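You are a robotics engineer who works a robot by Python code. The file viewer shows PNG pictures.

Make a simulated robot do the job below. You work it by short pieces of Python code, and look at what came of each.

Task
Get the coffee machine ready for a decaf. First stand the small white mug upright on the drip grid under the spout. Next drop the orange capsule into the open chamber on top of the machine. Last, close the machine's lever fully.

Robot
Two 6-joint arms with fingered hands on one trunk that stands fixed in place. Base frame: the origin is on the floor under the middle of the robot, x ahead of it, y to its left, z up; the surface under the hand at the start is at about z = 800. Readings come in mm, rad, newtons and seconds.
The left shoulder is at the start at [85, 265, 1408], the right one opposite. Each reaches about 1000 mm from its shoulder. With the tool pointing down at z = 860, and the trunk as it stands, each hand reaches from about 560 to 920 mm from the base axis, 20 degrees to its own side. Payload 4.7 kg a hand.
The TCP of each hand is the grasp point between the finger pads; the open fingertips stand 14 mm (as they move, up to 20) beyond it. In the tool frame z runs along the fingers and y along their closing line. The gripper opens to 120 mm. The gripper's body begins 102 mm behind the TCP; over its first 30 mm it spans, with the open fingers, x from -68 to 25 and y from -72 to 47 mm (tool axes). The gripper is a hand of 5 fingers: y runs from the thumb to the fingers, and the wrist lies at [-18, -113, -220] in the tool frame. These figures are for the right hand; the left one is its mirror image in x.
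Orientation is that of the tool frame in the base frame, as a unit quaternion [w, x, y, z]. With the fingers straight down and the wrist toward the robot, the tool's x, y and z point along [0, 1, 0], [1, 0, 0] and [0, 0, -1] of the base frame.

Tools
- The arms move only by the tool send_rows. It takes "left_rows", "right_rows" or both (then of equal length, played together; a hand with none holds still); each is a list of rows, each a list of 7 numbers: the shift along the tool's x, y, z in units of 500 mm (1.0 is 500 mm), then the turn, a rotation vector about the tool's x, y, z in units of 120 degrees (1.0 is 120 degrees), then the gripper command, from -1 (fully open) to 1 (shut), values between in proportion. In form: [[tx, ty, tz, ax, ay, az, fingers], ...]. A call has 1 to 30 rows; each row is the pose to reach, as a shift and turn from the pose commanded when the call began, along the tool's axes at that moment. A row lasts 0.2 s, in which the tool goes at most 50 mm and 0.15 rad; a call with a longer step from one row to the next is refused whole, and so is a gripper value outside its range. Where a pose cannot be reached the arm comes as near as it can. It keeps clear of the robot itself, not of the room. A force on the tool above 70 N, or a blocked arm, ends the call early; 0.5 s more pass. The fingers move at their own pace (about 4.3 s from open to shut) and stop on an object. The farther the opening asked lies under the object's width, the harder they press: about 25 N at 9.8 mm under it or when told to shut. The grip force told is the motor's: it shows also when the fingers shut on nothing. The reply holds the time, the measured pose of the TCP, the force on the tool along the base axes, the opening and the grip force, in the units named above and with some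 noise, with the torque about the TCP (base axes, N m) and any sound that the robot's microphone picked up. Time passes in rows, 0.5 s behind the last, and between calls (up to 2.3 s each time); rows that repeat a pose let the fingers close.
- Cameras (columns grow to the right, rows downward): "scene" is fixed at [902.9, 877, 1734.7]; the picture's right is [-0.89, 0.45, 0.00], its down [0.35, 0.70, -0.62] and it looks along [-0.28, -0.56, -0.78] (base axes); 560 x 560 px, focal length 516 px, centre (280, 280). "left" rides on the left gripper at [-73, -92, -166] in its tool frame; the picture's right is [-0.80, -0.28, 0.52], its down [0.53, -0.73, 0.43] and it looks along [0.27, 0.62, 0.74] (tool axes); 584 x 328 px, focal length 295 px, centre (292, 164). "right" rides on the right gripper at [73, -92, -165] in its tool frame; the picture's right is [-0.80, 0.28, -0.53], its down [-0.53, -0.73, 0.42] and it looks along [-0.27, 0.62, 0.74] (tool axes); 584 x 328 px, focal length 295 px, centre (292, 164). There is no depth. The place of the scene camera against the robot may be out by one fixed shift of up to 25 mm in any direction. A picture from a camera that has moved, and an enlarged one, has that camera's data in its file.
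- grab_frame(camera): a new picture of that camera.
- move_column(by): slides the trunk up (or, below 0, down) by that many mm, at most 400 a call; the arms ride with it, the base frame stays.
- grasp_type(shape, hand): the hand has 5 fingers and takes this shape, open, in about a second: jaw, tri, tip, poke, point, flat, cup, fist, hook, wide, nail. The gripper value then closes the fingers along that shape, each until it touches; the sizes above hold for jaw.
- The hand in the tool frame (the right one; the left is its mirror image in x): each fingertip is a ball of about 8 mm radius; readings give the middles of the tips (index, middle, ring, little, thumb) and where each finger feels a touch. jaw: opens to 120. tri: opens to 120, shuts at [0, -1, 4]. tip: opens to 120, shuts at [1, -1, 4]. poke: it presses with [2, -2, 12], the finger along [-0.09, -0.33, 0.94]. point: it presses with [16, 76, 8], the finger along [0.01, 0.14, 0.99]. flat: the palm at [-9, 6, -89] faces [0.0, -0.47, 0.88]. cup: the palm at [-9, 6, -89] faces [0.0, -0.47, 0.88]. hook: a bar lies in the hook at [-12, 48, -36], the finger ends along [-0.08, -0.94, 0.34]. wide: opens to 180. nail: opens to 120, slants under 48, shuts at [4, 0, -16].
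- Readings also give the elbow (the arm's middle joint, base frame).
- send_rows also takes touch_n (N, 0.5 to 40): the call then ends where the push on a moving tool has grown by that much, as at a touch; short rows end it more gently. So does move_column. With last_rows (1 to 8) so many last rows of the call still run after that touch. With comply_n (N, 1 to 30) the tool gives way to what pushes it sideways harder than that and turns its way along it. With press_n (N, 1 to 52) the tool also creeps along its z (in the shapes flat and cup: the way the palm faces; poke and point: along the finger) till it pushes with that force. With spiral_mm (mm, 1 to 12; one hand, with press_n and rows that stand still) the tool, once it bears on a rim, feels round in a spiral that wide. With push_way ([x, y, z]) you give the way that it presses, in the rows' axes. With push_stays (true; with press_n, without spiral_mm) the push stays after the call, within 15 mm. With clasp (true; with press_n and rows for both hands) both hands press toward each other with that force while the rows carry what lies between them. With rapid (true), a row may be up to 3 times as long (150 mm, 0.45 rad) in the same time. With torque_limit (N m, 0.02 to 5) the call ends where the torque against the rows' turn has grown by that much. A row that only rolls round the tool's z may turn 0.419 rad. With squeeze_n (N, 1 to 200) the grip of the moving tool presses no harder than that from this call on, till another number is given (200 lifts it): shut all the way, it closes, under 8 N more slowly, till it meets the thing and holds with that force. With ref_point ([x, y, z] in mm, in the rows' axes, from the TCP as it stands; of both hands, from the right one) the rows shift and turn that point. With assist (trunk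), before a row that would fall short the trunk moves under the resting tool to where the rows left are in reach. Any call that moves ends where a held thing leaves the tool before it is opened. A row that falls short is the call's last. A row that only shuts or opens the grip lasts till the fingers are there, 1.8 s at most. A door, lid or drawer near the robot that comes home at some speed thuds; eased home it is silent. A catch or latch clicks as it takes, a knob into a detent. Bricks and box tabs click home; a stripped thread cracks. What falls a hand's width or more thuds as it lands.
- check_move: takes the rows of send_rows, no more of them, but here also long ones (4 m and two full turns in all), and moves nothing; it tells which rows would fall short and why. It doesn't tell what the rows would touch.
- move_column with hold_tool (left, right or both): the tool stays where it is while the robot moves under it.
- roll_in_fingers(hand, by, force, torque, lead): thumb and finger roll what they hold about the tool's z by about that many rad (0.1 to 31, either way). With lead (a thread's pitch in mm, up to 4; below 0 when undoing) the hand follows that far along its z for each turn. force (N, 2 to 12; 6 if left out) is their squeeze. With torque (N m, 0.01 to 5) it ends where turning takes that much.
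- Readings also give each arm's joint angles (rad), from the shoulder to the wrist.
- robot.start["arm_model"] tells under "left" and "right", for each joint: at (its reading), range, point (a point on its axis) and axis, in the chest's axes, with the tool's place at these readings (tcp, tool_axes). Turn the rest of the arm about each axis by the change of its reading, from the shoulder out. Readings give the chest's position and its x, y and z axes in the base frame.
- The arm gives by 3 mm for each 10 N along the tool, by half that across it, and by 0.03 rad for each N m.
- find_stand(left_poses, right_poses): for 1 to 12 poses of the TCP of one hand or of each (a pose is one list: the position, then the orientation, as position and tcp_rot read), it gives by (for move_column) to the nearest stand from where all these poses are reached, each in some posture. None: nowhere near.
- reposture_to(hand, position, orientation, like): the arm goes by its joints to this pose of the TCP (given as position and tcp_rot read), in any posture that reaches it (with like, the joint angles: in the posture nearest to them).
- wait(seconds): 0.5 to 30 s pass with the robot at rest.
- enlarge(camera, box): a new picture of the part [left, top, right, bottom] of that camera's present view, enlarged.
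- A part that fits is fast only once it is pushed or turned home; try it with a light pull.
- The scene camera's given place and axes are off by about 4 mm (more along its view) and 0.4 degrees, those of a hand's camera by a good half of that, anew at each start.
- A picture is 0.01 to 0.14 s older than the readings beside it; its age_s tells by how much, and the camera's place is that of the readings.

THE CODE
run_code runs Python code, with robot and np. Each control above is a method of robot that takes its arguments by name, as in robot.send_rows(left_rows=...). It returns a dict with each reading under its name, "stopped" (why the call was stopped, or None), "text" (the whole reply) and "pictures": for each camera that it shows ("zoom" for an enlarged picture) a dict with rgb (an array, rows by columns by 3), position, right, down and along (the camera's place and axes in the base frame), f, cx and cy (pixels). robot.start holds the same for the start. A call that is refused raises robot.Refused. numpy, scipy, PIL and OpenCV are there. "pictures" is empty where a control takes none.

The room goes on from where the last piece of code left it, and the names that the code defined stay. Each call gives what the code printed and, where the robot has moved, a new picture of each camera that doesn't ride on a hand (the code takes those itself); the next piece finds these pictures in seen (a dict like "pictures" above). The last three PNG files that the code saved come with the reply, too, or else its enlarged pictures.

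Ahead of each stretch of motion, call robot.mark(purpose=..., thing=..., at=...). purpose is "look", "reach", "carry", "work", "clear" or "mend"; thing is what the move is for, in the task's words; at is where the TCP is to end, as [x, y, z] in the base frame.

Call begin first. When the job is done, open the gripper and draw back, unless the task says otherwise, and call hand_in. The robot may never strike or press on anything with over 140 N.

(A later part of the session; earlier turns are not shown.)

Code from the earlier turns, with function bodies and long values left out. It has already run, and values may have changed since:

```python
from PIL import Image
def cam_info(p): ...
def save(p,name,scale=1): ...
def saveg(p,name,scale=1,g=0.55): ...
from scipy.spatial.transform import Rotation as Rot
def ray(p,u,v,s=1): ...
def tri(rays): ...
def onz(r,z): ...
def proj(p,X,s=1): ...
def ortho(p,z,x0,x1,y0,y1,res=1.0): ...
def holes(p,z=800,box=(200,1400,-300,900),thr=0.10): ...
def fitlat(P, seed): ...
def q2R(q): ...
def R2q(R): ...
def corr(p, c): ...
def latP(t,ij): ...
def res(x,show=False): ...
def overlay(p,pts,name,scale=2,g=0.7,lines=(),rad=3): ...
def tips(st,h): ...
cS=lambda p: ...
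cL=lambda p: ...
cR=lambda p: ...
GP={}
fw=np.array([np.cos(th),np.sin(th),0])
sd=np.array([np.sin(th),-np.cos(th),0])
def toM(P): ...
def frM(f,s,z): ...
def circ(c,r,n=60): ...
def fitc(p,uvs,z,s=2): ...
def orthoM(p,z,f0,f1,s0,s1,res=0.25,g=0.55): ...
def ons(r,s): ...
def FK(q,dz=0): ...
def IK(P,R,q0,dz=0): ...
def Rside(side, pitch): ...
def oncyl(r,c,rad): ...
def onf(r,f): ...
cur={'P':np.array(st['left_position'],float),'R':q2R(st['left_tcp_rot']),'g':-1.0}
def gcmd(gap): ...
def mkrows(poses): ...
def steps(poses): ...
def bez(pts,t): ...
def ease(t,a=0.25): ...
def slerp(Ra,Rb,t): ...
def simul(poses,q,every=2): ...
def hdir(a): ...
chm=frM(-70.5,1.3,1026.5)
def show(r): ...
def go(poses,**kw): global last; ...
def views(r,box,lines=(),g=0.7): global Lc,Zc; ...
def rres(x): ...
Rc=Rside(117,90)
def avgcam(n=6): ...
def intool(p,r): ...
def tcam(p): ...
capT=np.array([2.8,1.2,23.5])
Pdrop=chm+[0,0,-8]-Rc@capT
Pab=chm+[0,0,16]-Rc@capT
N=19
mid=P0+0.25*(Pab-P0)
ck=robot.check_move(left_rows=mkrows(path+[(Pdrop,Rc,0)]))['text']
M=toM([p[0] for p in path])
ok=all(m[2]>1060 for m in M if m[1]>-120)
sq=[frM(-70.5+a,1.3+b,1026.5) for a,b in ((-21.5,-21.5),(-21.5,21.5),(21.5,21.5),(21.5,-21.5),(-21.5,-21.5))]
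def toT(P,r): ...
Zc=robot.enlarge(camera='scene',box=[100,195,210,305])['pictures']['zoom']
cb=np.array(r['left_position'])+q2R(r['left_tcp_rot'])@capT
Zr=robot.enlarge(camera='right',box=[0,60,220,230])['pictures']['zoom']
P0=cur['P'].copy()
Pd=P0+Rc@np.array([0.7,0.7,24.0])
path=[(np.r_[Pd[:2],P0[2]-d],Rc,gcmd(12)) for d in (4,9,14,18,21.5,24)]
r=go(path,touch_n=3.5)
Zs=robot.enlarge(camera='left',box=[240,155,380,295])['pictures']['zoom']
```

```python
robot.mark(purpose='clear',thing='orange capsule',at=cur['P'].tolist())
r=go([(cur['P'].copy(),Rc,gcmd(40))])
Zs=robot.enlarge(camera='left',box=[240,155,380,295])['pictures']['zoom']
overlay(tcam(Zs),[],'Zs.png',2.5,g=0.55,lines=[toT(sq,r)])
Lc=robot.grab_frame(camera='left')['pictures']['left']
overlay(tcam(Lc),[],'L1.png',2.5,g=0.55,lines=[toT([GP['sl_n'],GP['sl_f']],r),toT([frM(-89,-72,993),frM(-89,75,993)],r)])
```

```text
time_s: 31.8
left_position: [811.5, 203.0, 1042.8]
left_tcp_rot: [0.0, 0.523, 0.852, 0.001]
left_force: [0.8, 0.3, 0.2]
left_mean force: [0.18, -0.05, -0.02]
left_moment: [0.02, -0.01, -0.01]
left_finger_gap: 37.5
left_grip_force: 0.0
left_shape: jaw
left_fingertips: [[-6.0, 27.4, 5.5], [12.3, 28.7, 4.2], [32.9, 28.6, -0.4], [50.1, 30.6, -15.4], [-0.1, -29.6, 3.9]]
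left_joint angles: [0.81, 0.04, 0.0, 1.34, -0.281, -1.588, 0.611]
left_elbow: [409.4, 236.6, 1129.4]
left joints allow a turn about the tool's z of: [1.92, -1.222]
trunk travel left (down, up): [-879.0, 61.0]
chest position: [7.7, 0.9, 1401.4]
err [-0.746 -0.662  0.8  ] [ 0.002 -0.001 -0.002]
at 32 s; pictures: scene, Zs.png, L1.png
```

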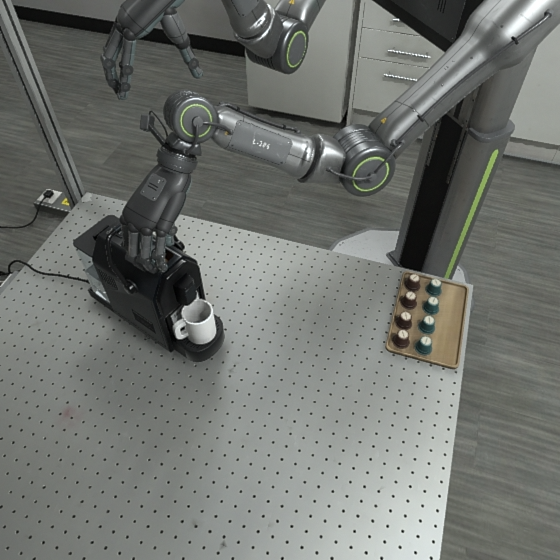

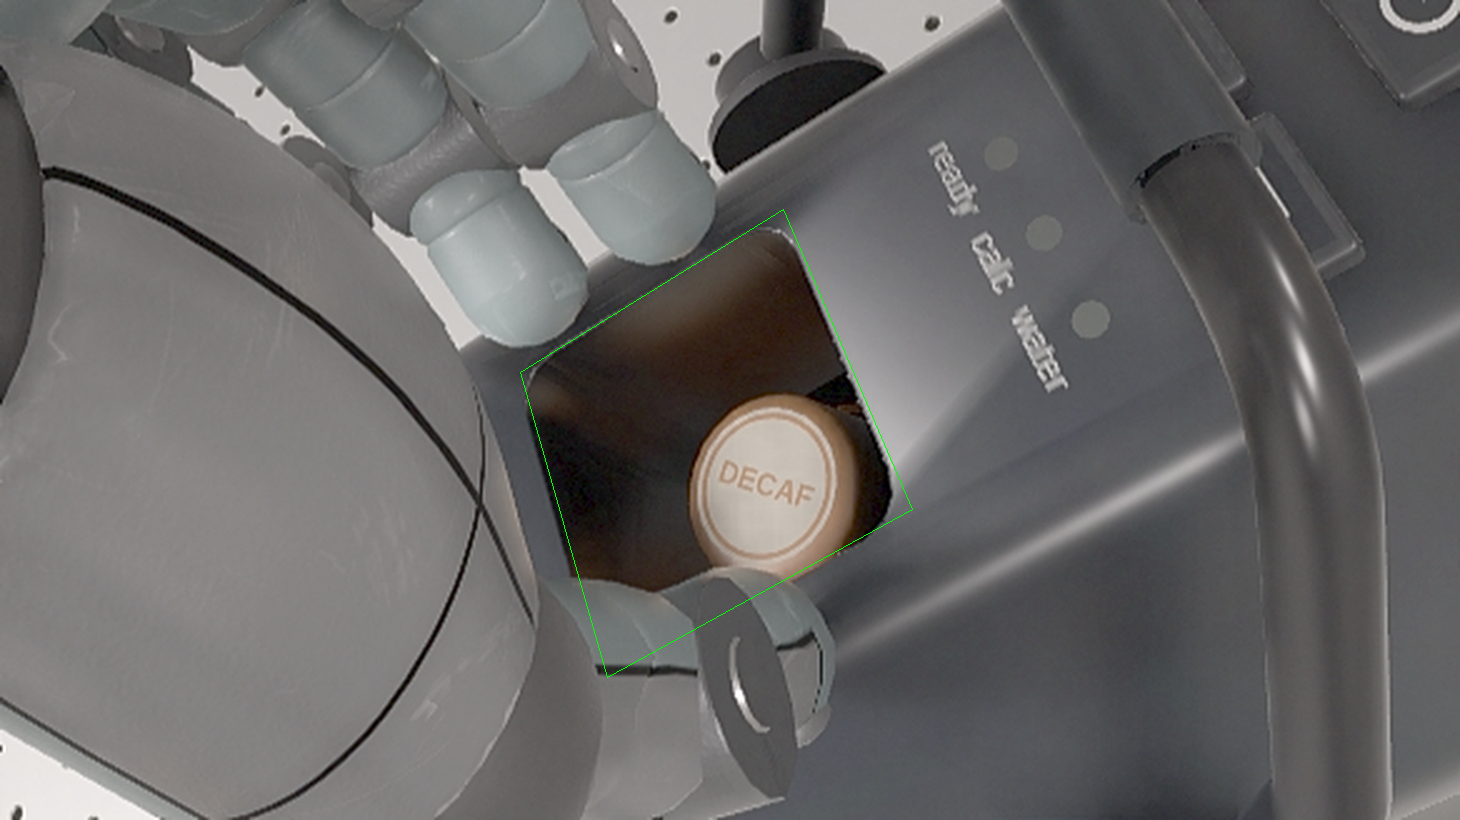

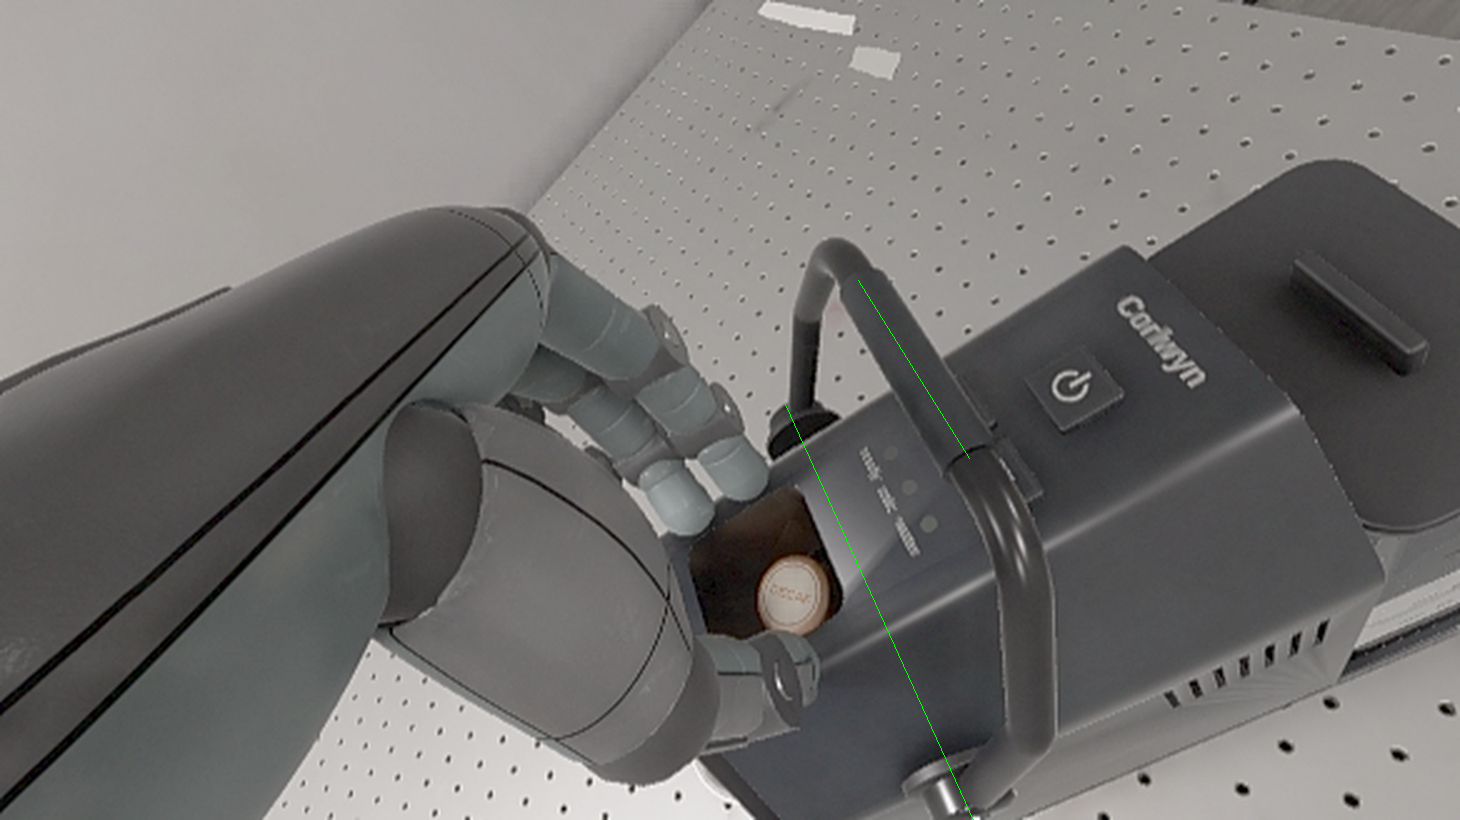

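```python
PV=np.array([-89.5,993.0]);bar0=np.array([-139.7,1075.2]);RL=np.linalg.norm(bar0-PV);print(RL,np.degrees(np.arctan2(*(bar0-PV))))
tipT=np.array([3,28.3,4.8])
Rl=Rside(27,90)
def tilt(t):
    R=Rot.from_rotvec(sd*np.deg2rad(t)).as_matrix()@Rl
    return R
sg=1 if tilt(10)[:,2]@fw<0 else -1
def lever_pose(phi,rad=None):
    rad=RL if rad is None else rad
    R=tilt(sg*25*np.clip((phi+30)/85,0,1));a=np.deg2rad(phi)
    return frM(PV[0]+rad*np.sin(a),0,PV[1]+rad*np.cos(a))-R@tipT,R,gcmd(40)
Ps=frM(-160,0,1064)-Rl@tipT
P0=cur['P'].copy();N=18
path=[(bez([P0,P0+[0,0,70],P0+[0,0,85],Ps+[0,0,65]-6*fw,Ps+[0,0,55]-3*fw,Ps],ease(i/N,0.25)),Rside(117-90*ease(i/14.5,0.25),90),gcmd(40)) for i in range(1,N+1)]
print(steps(path).max(0))
hp=np.vstack([r['left_fingertips'],[[-7,38,-12],[13,42,-10],[-12,48,-35],[13,60,-30],[33,58,-32]]])
mind=1e9
for P,R,g in path:
    m=toM(P+hp@R.T);d=np.hypot(m[:,0]-bar0[0],m[:,2]-bar0[1]).min()-14.5;mind=min(mind,d)
    print(toM(P).round(),round(d,1),(P+R@[-73,-92,-166]).round())
arc=[lever_pose(p) for p in np.linspace(-40,85,10)]
simul(path+arc,r['left_joint angles'],3)
print(robot.check_move(left_rows=mkrows(path+arc))['text'])
```

```text
96.31656140041548 -31.412645904872672
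[14.683  0.144]
[ -73.    1. 1045.] 39.8 [ 761.   98. 1211.]
[ -73.    1. 1053.] 38.4 [ 755.  101. 1219.]
[ -73.    1. 1065.] 38.2 [ 745.  107. 1231.]
[ -74.    1. 1080.] 35.7 [ 733.  116. 1246.]
[ -77.    1. 1094.] 33.0 [ 723.  126. 1260.]
[ -81.    0. 1105.] 30.6 [ 715.  136. 1271.]
[ -88.   -0. 1113.] 29.0 [ 710.  145. 1279.]
[ -96.   -1. 1119.] 28.0 [ 708.  153. 1285.]
[-104.   -1. 1122.] 27.5 [ 708.  162. 1288.]
[-113.   -2. 1122.] 27.2 [ 711.  171. 1288.]
[-121.   -2. 1120.] 26.2 [ 716.  181. 1286.]
[-127.   -2. 1116.] 23.7 [ 722.  189. 1282.]
[-131.   -3. 1108.] 18.8 [ 727.  194. 1274.]
[-132.   -3. 1098.] 11.9 [ 729.  197. 1264.]
[-133.   -3. 1087.] 6.7 [ 729.  197. 1253.]
[-132.   -3. 1077.] 5.6 [ 729.  198. 1243.]
[-132.   -3. 1071.] 6.6 [ 729.  198. 1237.]
[-132.   -3. 1069.] 7.0 [ 729.  198. 1235.]
0 [ 812.  204. 1045.] 0.0 [ 0.82  0.05  1.34 -0.26 -1.59  0.59] elb [ 410.  239. 1129.] wr [ 697.  167. 1270.]
3 [ 813.  203. 1080.] 0.0 [ 0.83  0.12  1.42 -0.03 -1.6   0.34] elb [ 418.  267. 1138.] wr [ 692.  199. 1305.]
6 [ 818.  190. 1113.] 0.0 [ 0.89  0.21  1.38  0.31 -1.58 -0.01] elb [ 438.  298. 1166.] wr [ 709.  235. 1339.]
9 [ 828.  167. 1122.] 0.0 [ 0.98  0.25  1.19  0.61 -1.54 -0.41] elb [ 460.  304. 1202.] wr [ 749.  251. 1348.]
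12 [ 835.  150. 1108.] 0.0 [ 1.07  0.25  0.93  0.79 -1.53 -0.8 ] elb [ 479.  296. 1237.] wr [ 789.  255. 1334.]
15 [ 836.  149. 1077.] 0.0 [ 1.06  0.24  0.85  0.8  -1.48 -0.9 ] elb [ 477.  292. 1232.] wr [ 795.  255. 1303.]
18 [ 832.  157. 1072.] 0.0 [ 1.04  0.25  0.88  0.81 -1.49 -0.9 ] elb [ 473.  298. 1225.] wr [ 791.  263. 1297.]
21 [ 802.  215. 1089.] 0.0 [ 0.88  0.38  1.12  1.04 -1.5  -0.88] elb [ 437.  370. 1186.] wr [ 746.  351. 1293.]
24 [ 774.  271. 1057.] 0.0 [ 0.71  0.5   1.17  1.35 -1.35 -1.03] elb [ 381.  433. 1148.] wr [ 699.  442. 1225.]
27 [760. 297. 994.] 0.0 [ 0.63  0.51  1.06  1.47 -1.29 -1.23] elb [ 357.  443. 1129.] wr [ 682.  476. 1151.]
every row is in reach
left fingertips at the last pose, as now bent (base frame): [[766.0, 268.0, 1001.0], [783.0, 277.0, 1001.0], [800.0, 288.0, 1006.0], [814.0, 299.0, 1021.0], [748.0, 318.0, 978.0]]
at 32 s; pictures: scene
```

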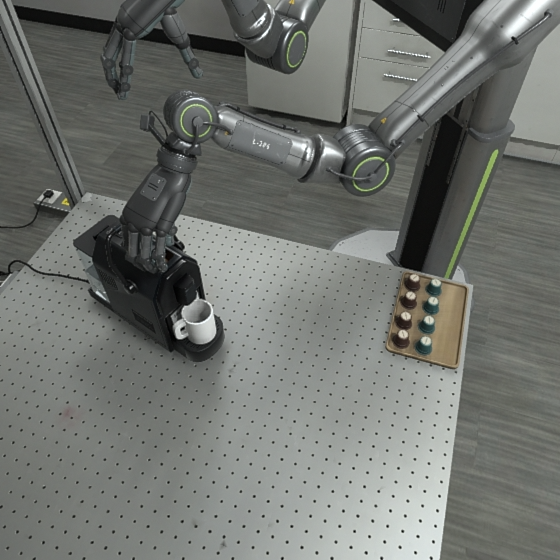

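```python
robot.mark(purpose='reach',thing="machine's lever",at=Ps.tolist())
r=go(path,squeeze_n=200)
def lv(r):
    global Lc,Zc,Zr
    arcl=[frM(PV[0]+RL*np.sin(a),-26,PV[1]+RL*np.cos(a)) for a in np.deg2rad(np.arange(-30,91,10))]
    arcf=[p+55*sd for p in arcl]
    Lc=robot.grab_frame(camera='left')['pictures']['left']
    overlay(tcam(Lc),toT(arcl,r),'L1.png',2.2,g=0.55)
    Zc=robot.enlarge(camera='scene',box=[70,190,240,360])['pictures']['zoom']
    overlay(cS(Zc),arcf,'Z.png',lines=[sq],g=0.55)
    Zr=robot.enlarge(camera='right',box=[0,85,230,235])['pictures']['zoom'];overlay(cR(Zr),arcl,'Zr.png',2.2,lines=[sq],g=0.55)
lv(r)
```

```text
time_s: 36.7
left_position: [833.7, 148.6, 1068.4]
left_tcp_rot: [-0.001, 0.973, 0.232, 0.001]
left_force: [-0.6, -0.5, 0.3]
left_moment: [0.0, -0.01, 0.0]
left_finger_gap: 37.8
left_grip_force: 0.1
left_shape: jaw
left_fingertips: [[-6.0, 27.4, 5.5], [12.3, 28.7, 4.2], [33.1, 29.2, -0.5], [49.4, 31.6, -15.3], [-0.1, -29.6, 3.9]]
left_joint angles: [1.042, 0.236, 0.0, 0.86, 0.796, -1.475, -0.906]
left_elbow: [474.5, 295.3, 1224.2]
left joints allow a turn about the tool's z of: [0.349, -1.745]
trunk travel left (down, up): [-879.0, 61.0]
chest position: [8.1, 1.2, 1401.4]
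err [-1.991 -0.678 -0.4  ] [ 0.002 -0.001 -0.003]
at 37 s; pictures: scene, L1.png, Z.png, Zr.png
```

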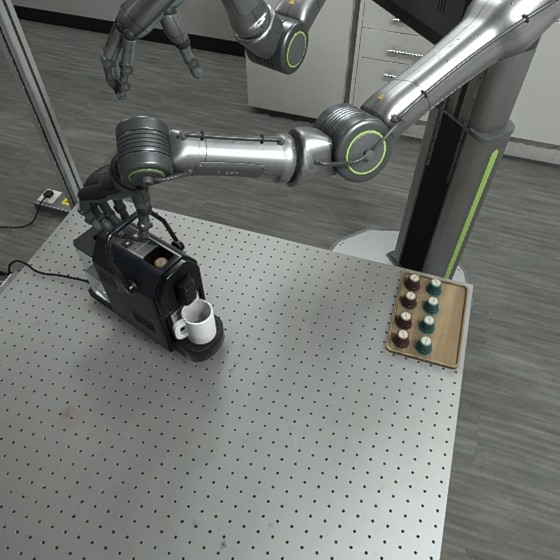

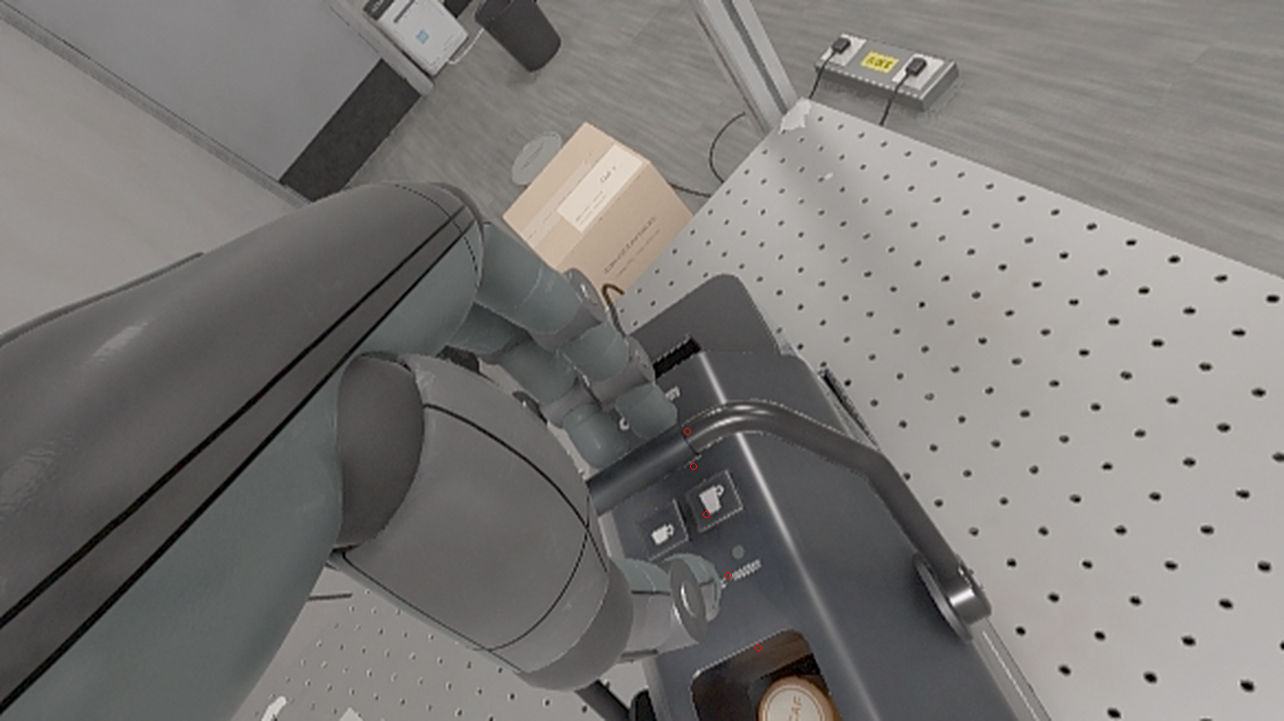

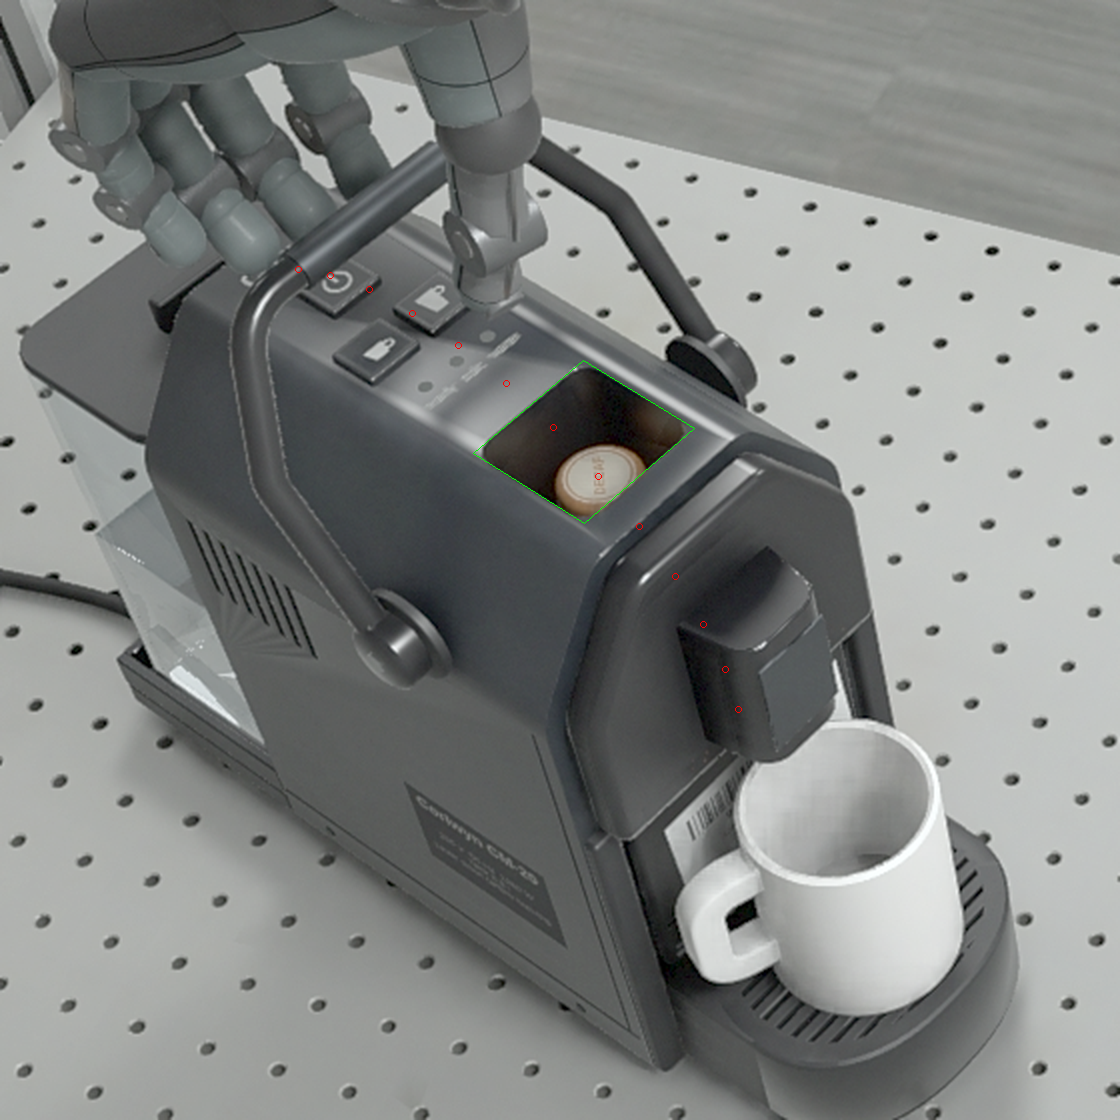

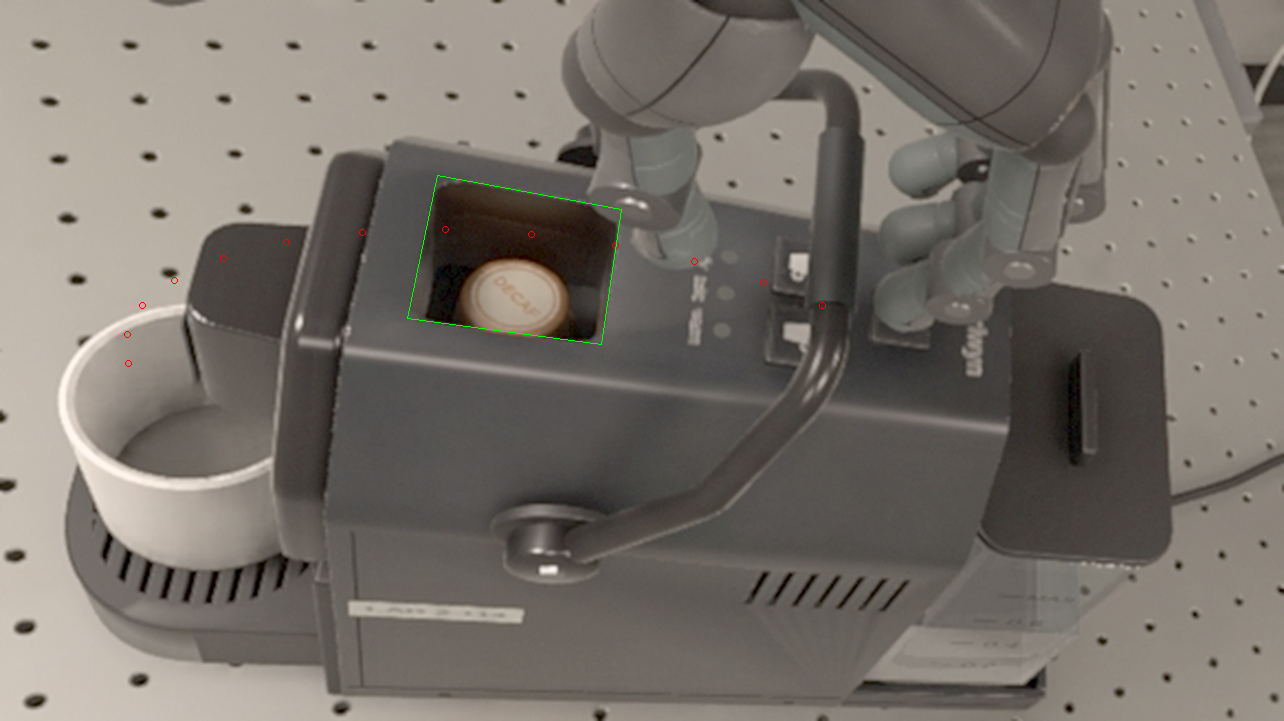

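```python
robot.mark(purpose='work',thing="machine's lever",at=lever_pose(72)[0].tolist())
r=go([lever_pose(p) for p in np.linspace(-42,42,18)],touch_n=18)
print('F in machine axes',np.array(r['left_force'])@np.c_[fw,sd,[0,0,1]]);print(toM(tips(r,'left')))
lv(r)
```

```text
time_s: 44.0
left_position: [773.5, 269.4, 1059.3]
left_tcp_rot: [0.18, 0.955, 0.231, 0.044]
left_force: [-0.8, -1.2, 0.0]
left_moment: [-0.02, -0.05, -0.03]
left_finger_gap: 40.1
left_grip_force: 0.0
left_shape: jaw
left_fingertips: [[-7.9, 28.0, 5.2], [13.7, 28.8, 5.3], [33.1, 29.2, -0.5], [49.4, 31.6, -15.3], [-0.1, -29.9, 3.5]]
left_touch: [-, [12.5, 21.9, 7.7], -, -, -]
left_joint angles: [0.703, 0.497, 0.0, 1.189, 1.344, -1.351, -1.016]
left_elbow: [381.1, 433.1, 1147.8]
left joints allow a turn about the tool's z of: [0.873, -2.618]
trunk travel left (down, up): [-879.0, 61.0]
chest position: [6.9, 2.6, 1401.7]
err [-1.006  0.04   0.47 ] [-0.002 -0.002  0.004]
F in machine axes [-0.706 -1.258  0.   ]
[[ -24.435  -11.683 1064.649]
 [ -25.139    9.919 1064.866]
 [ -23.33    29.308 1070.43 ]
 [ -20.116   45.584 1085.102]
 [  30.135   -4.061 1045.15 ]]
at 44 s; pictures: scene, L1.png, Z.png, Zr.png
```

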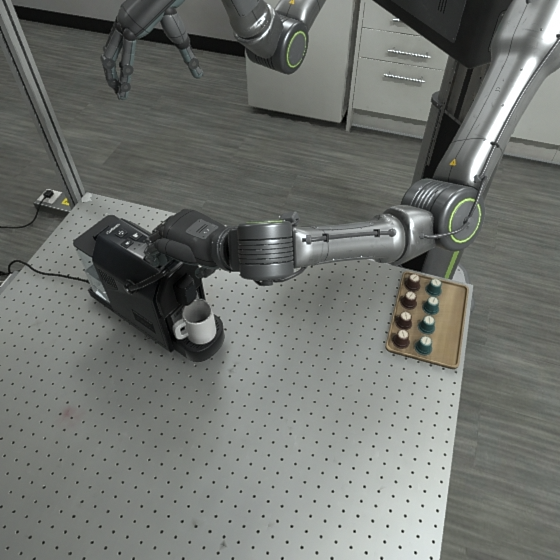

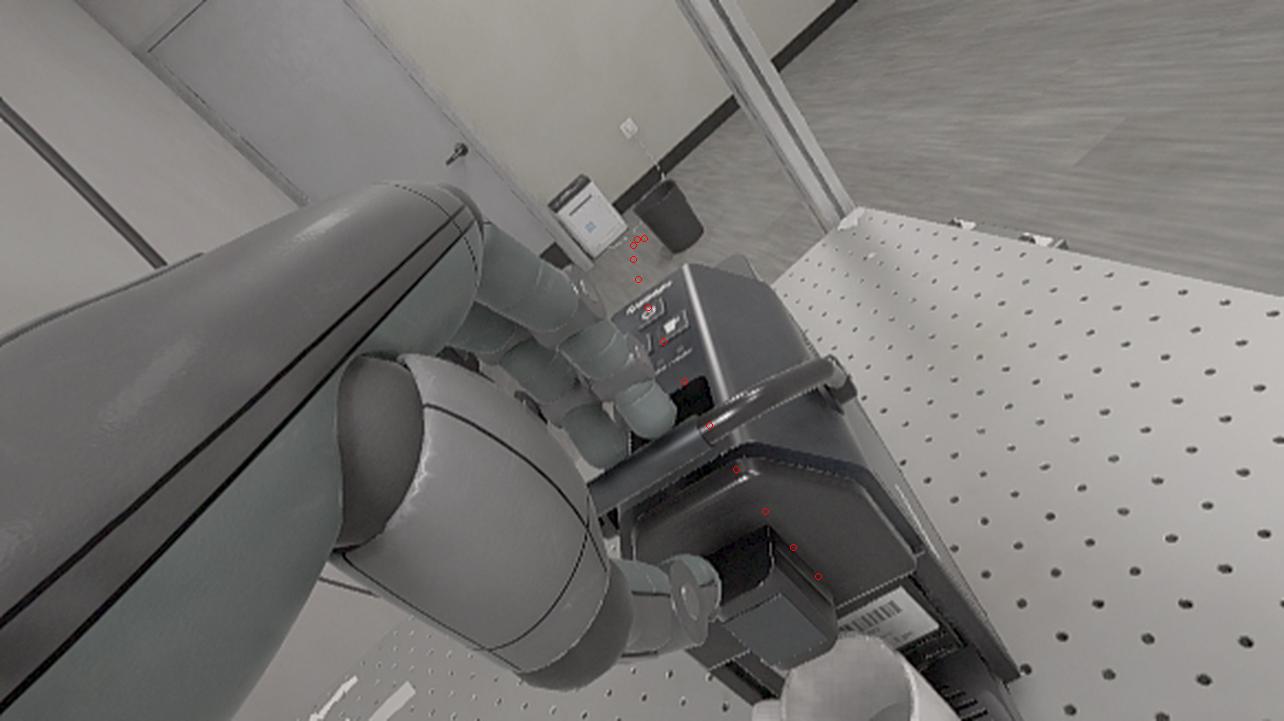

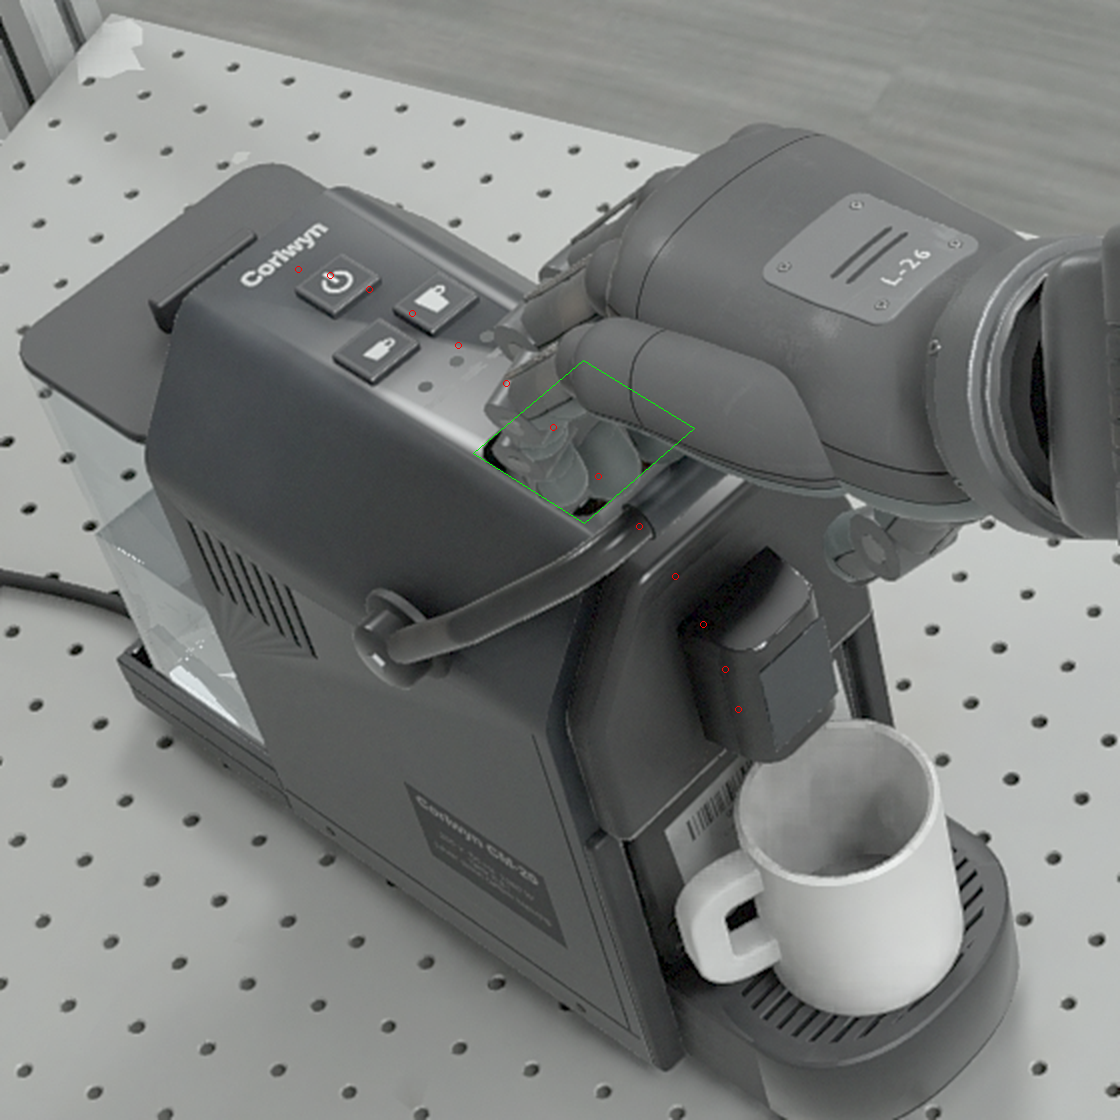

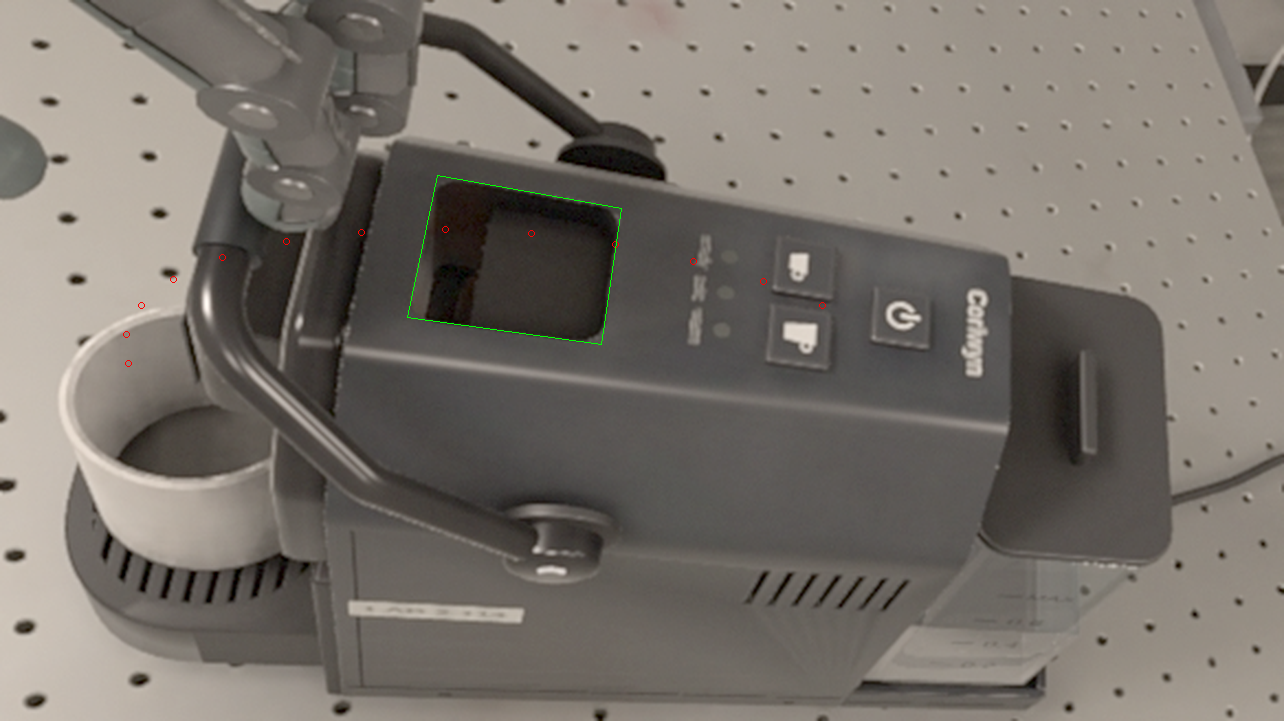

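```python
b1=toM(ons(ray(cS(Zc),640,522,2),29.2));b2=toM(ons(ray(cR(Zr),226,256,2.2),-25.9))
o,d=ray(tcam(Lc),708,429,2.2);Rr=q2R(r['left_tcp_rot']);b3=toM(ons((Rr@o+r['left_position'],Rr@d),-25.9))
for b in (b1,b2,b3): v=b[[0,2]]-PV;print(b,np.linalg.norm(v),np.degrees(np.arctan2(*v)))
phis=np.r_[46,50,54,58,np.arange(61,82,2.0)]
r=go([lever_pose(p,RL+1.2) for p in phis],touch_n=22)
def rep(r):
    print('F in machine axes',np.array(r['left_force'])@np.c_[fw,sd,[0,0,1]]);m=toM(tips(r,'left'));print(m)
    v=m[:2].mean(0)[[0,2]]-PV;print('tip rad,angle',np.linalg.norm(v),np.degrees(np.arctan2(*v)))
rep(r);lv(r)
```

```text
[ -14.778   29.2   1057.434] 98.6661171937686 49.22826557959785
[ -16.331  -25.9   1055.861] 96.46348403548734 49.333452036577306
[ -12.259  -25.9   1056.432] 99.94880917667773 50.60656132956756
time_s: 48.2
left_position: [759.5, 295.6, 1017.1]
left_tcp_rot: [0.224, 0.948, 0.221, 0.054]
left_force: [-1.9, -0.7, 7.2]
left_moment: [-0.14, -0.11, -0.07]
left_finger_gap: 37.4
left_grip_force: 0.1
left_shape: jaw
left_fingertips: [[-6.4, 27.3, 5.1], [12.7, 26.5, 4.8], [33.1, 29.2, -0.5], [49.4, 31.6, -15.3], [-0.1, -29.9, 3.5]]
left_touch: [[-6.8, 23.1, 9.6], [14.2, 22.7, 11.0], -, -, -]
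left_joint angles: [0.641, 0.522, 0.0, 1.091, 1.501, -1.297, -1.21]
left_elbow: [360.9, 449.9, 1133.2]
left joints allow a turn about the tool's z of: [0.873, -2.793]
trunk travel left (down, up): [-880.0, 60.0]
chest position: [6.4, 1.6, 1403.0]
stopped in row 15 (left hand): the force on the tool changed by as much as was asked; the commanded pose now lies on the row's line, as far along as the tool got
err [-0.741 -1.757 16.455] [-0.024 -0.016 -0.012]
F in machine axes [ 0.239 -2.011  7.2  ]
[[   6.656  -11.214 1024.758]
 [   7.269    7.895 1024.732]
 [   6.98    28.273 1030.749]
 [  11.267   44.579 1045.109]
 [  58.421   -4.191 1000.567]]
tip rad,angle 101.55191348870738 71.78420088001104
at 48 s; pictures: scene, L1.png, Z.png, Zr.png
```

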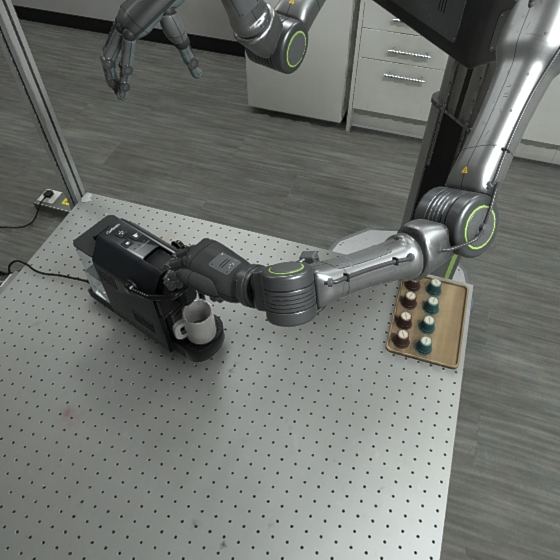

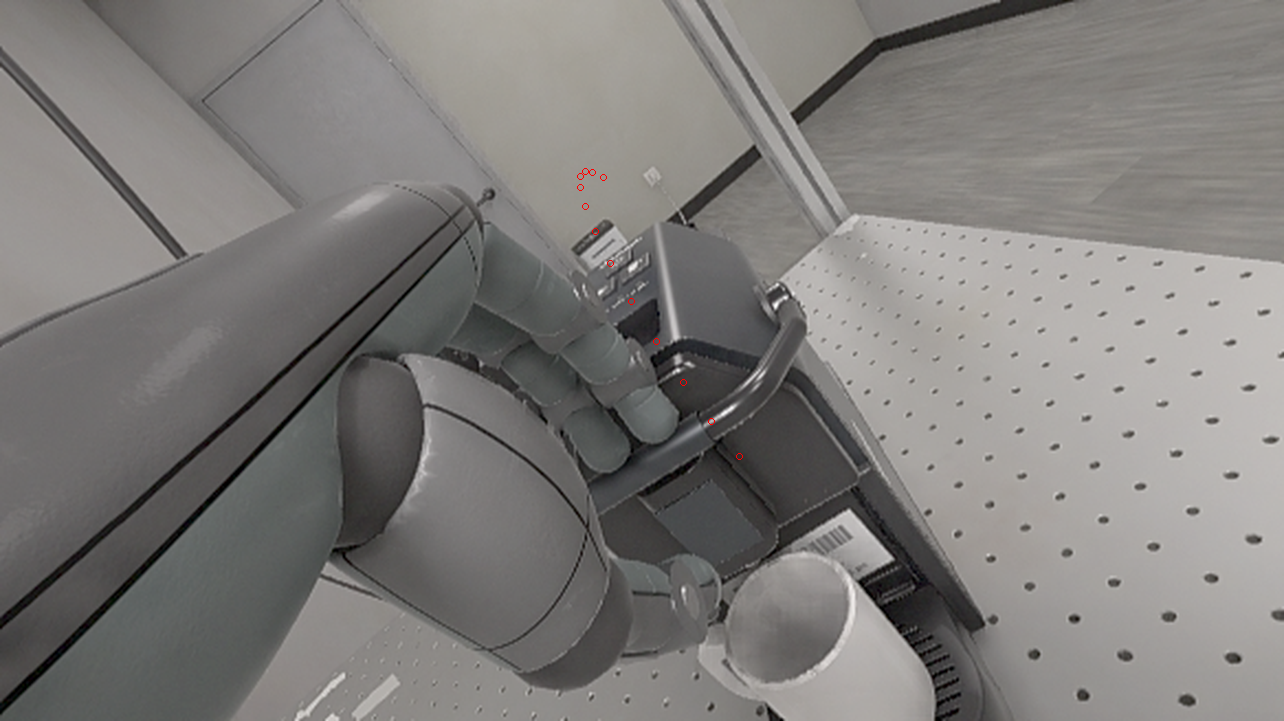

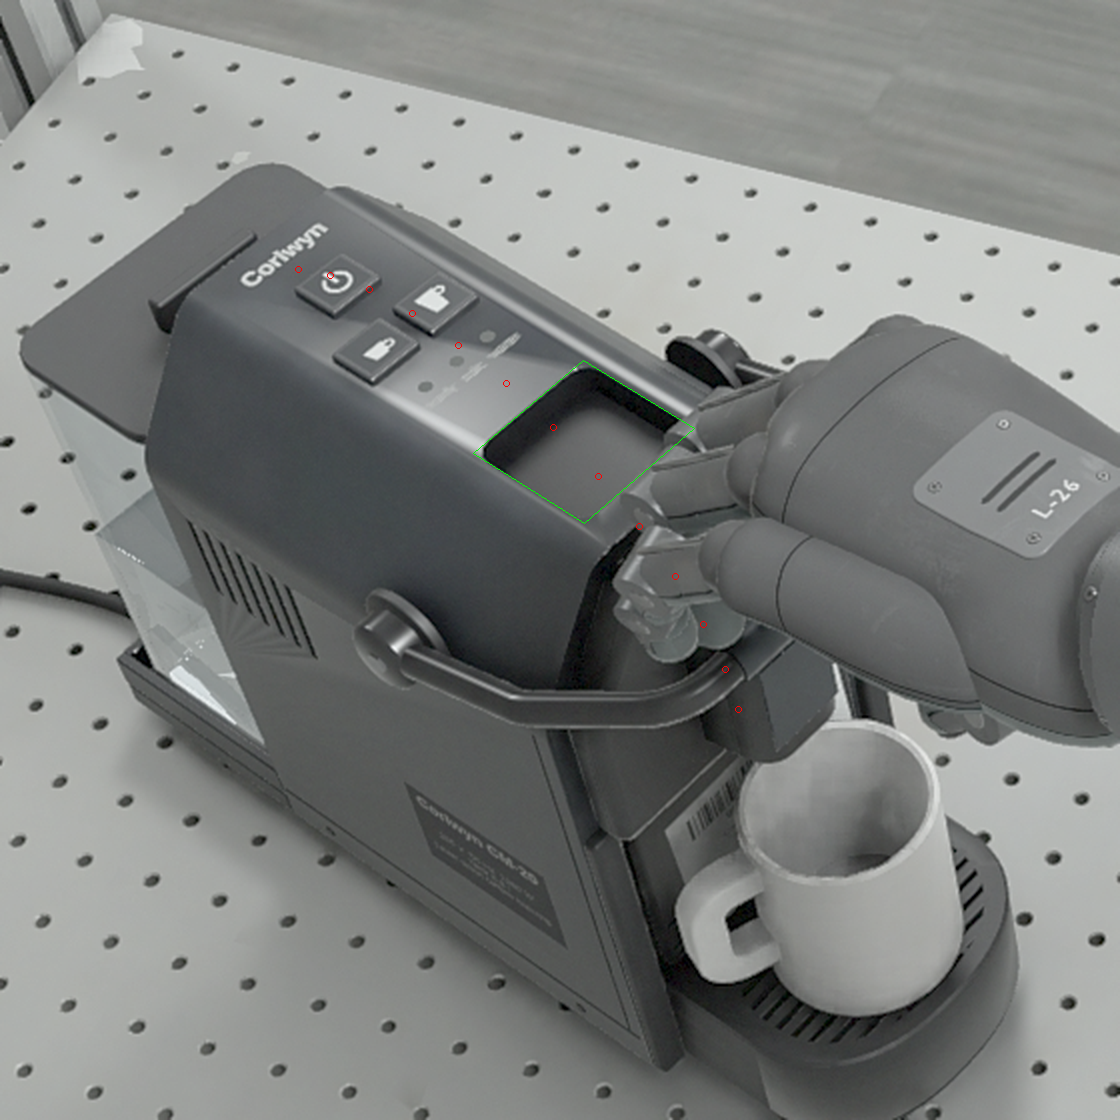

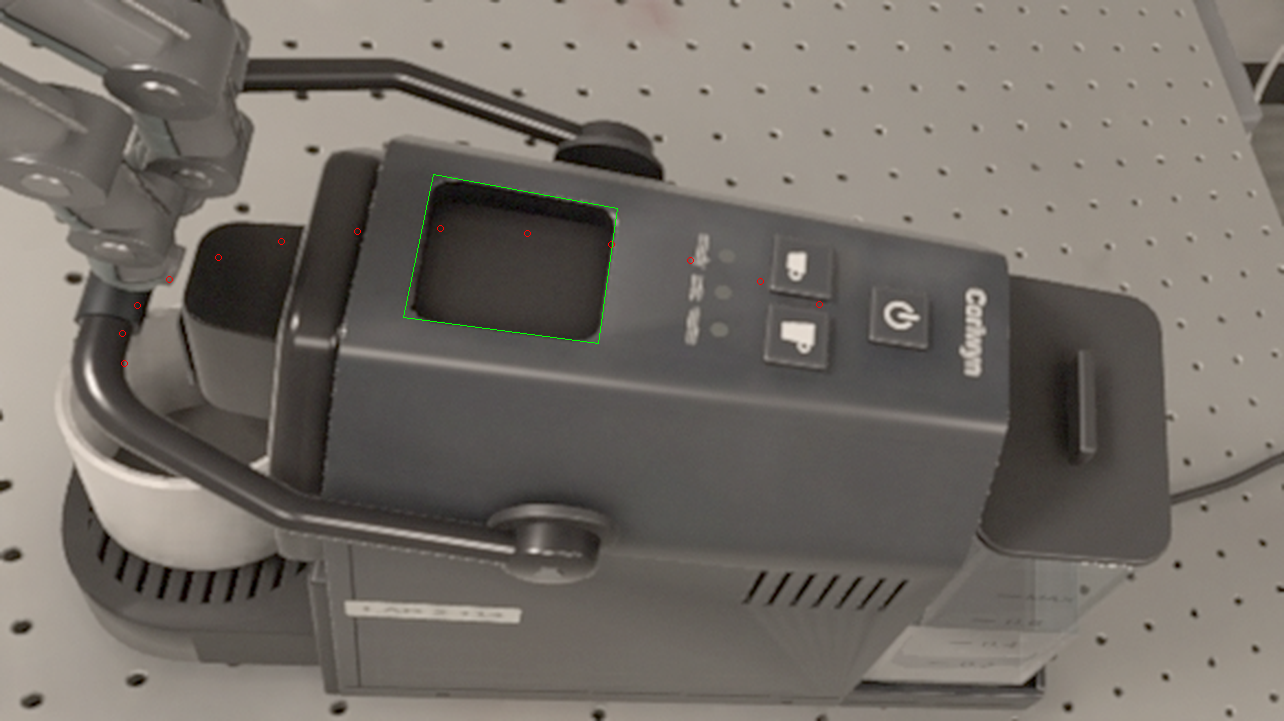

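```python
Zc_before=Zc
cur['R']=lever_pose(75)[1]
P0=cur['P'].copy();R0_=cur['R']
r=go([(P0+[0,0,-2*i],R0_,gcmd(40)) for i in range(1,10)],touch_n=28)
rep(r);lv(r)
d=np.abs(Zc['rgb'].astype(float)-Zc_before['rgb'].astype(float)).mean(2)
Image.fromarray(np.clip(d*8,0,255).astype(np.uint8)).resize((1120,1120)).save('diff.png')
```

```text
time_s: 50.6
left_position: [761.9, 291.5, 1010.6]
left_tcp_rot: [0.226, 0.946, 0.224, 0.061]
left_force: [2.7, -4.0, 23.7]
left_moment: [-0.45, -0.43, -0.02]
left_finger_gap: 41.1
left_grip_force: 0.0
left_shape: jaw
left_fingertips: [[-6.8, 31.7, 5.0], [14.1, 30.9, 5.2], [33.1, 29.2, -0.5], [49.4, 31.6, -15.3], [-0.1, -29.9, 3.5]]
left_touch: [[-7.2, 26.2, 7.8], [14.5, 24.9, 6.6], [32.9, 23.6, 5.0], -, -]
left_joint angles: [0.635, 0.513, 0.0, 1.07, 1.506, -1.276, -1.241]
left_elbow: [357.7, 446.5, 1131.6]
left joints allow a turn about the tool's z of: [0.698, -2.967]
trunk travel left (down, up): [-880.0, 60.0]
chest position: [2.6, 0.6, 1402.5]
err [ 2.4 -4.1 11.5] [-0.026 -0.029 -0.003]
F in machine axes [-4.79  0.59 23.7 ]
[[  -1.962  -11.208 1020.474]
 [  -1.4      9.7   1020.228]
 [   2.654   28.648 1024.799]
 [   7.206   44.757 1039.3  ]
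 [  53.554   -3.974  993.879]]
tip rad,angle 91.97955157164309 72.70074056040514
at 51 s; pictures: scene, Z.png, Zr.png, diff.png
```

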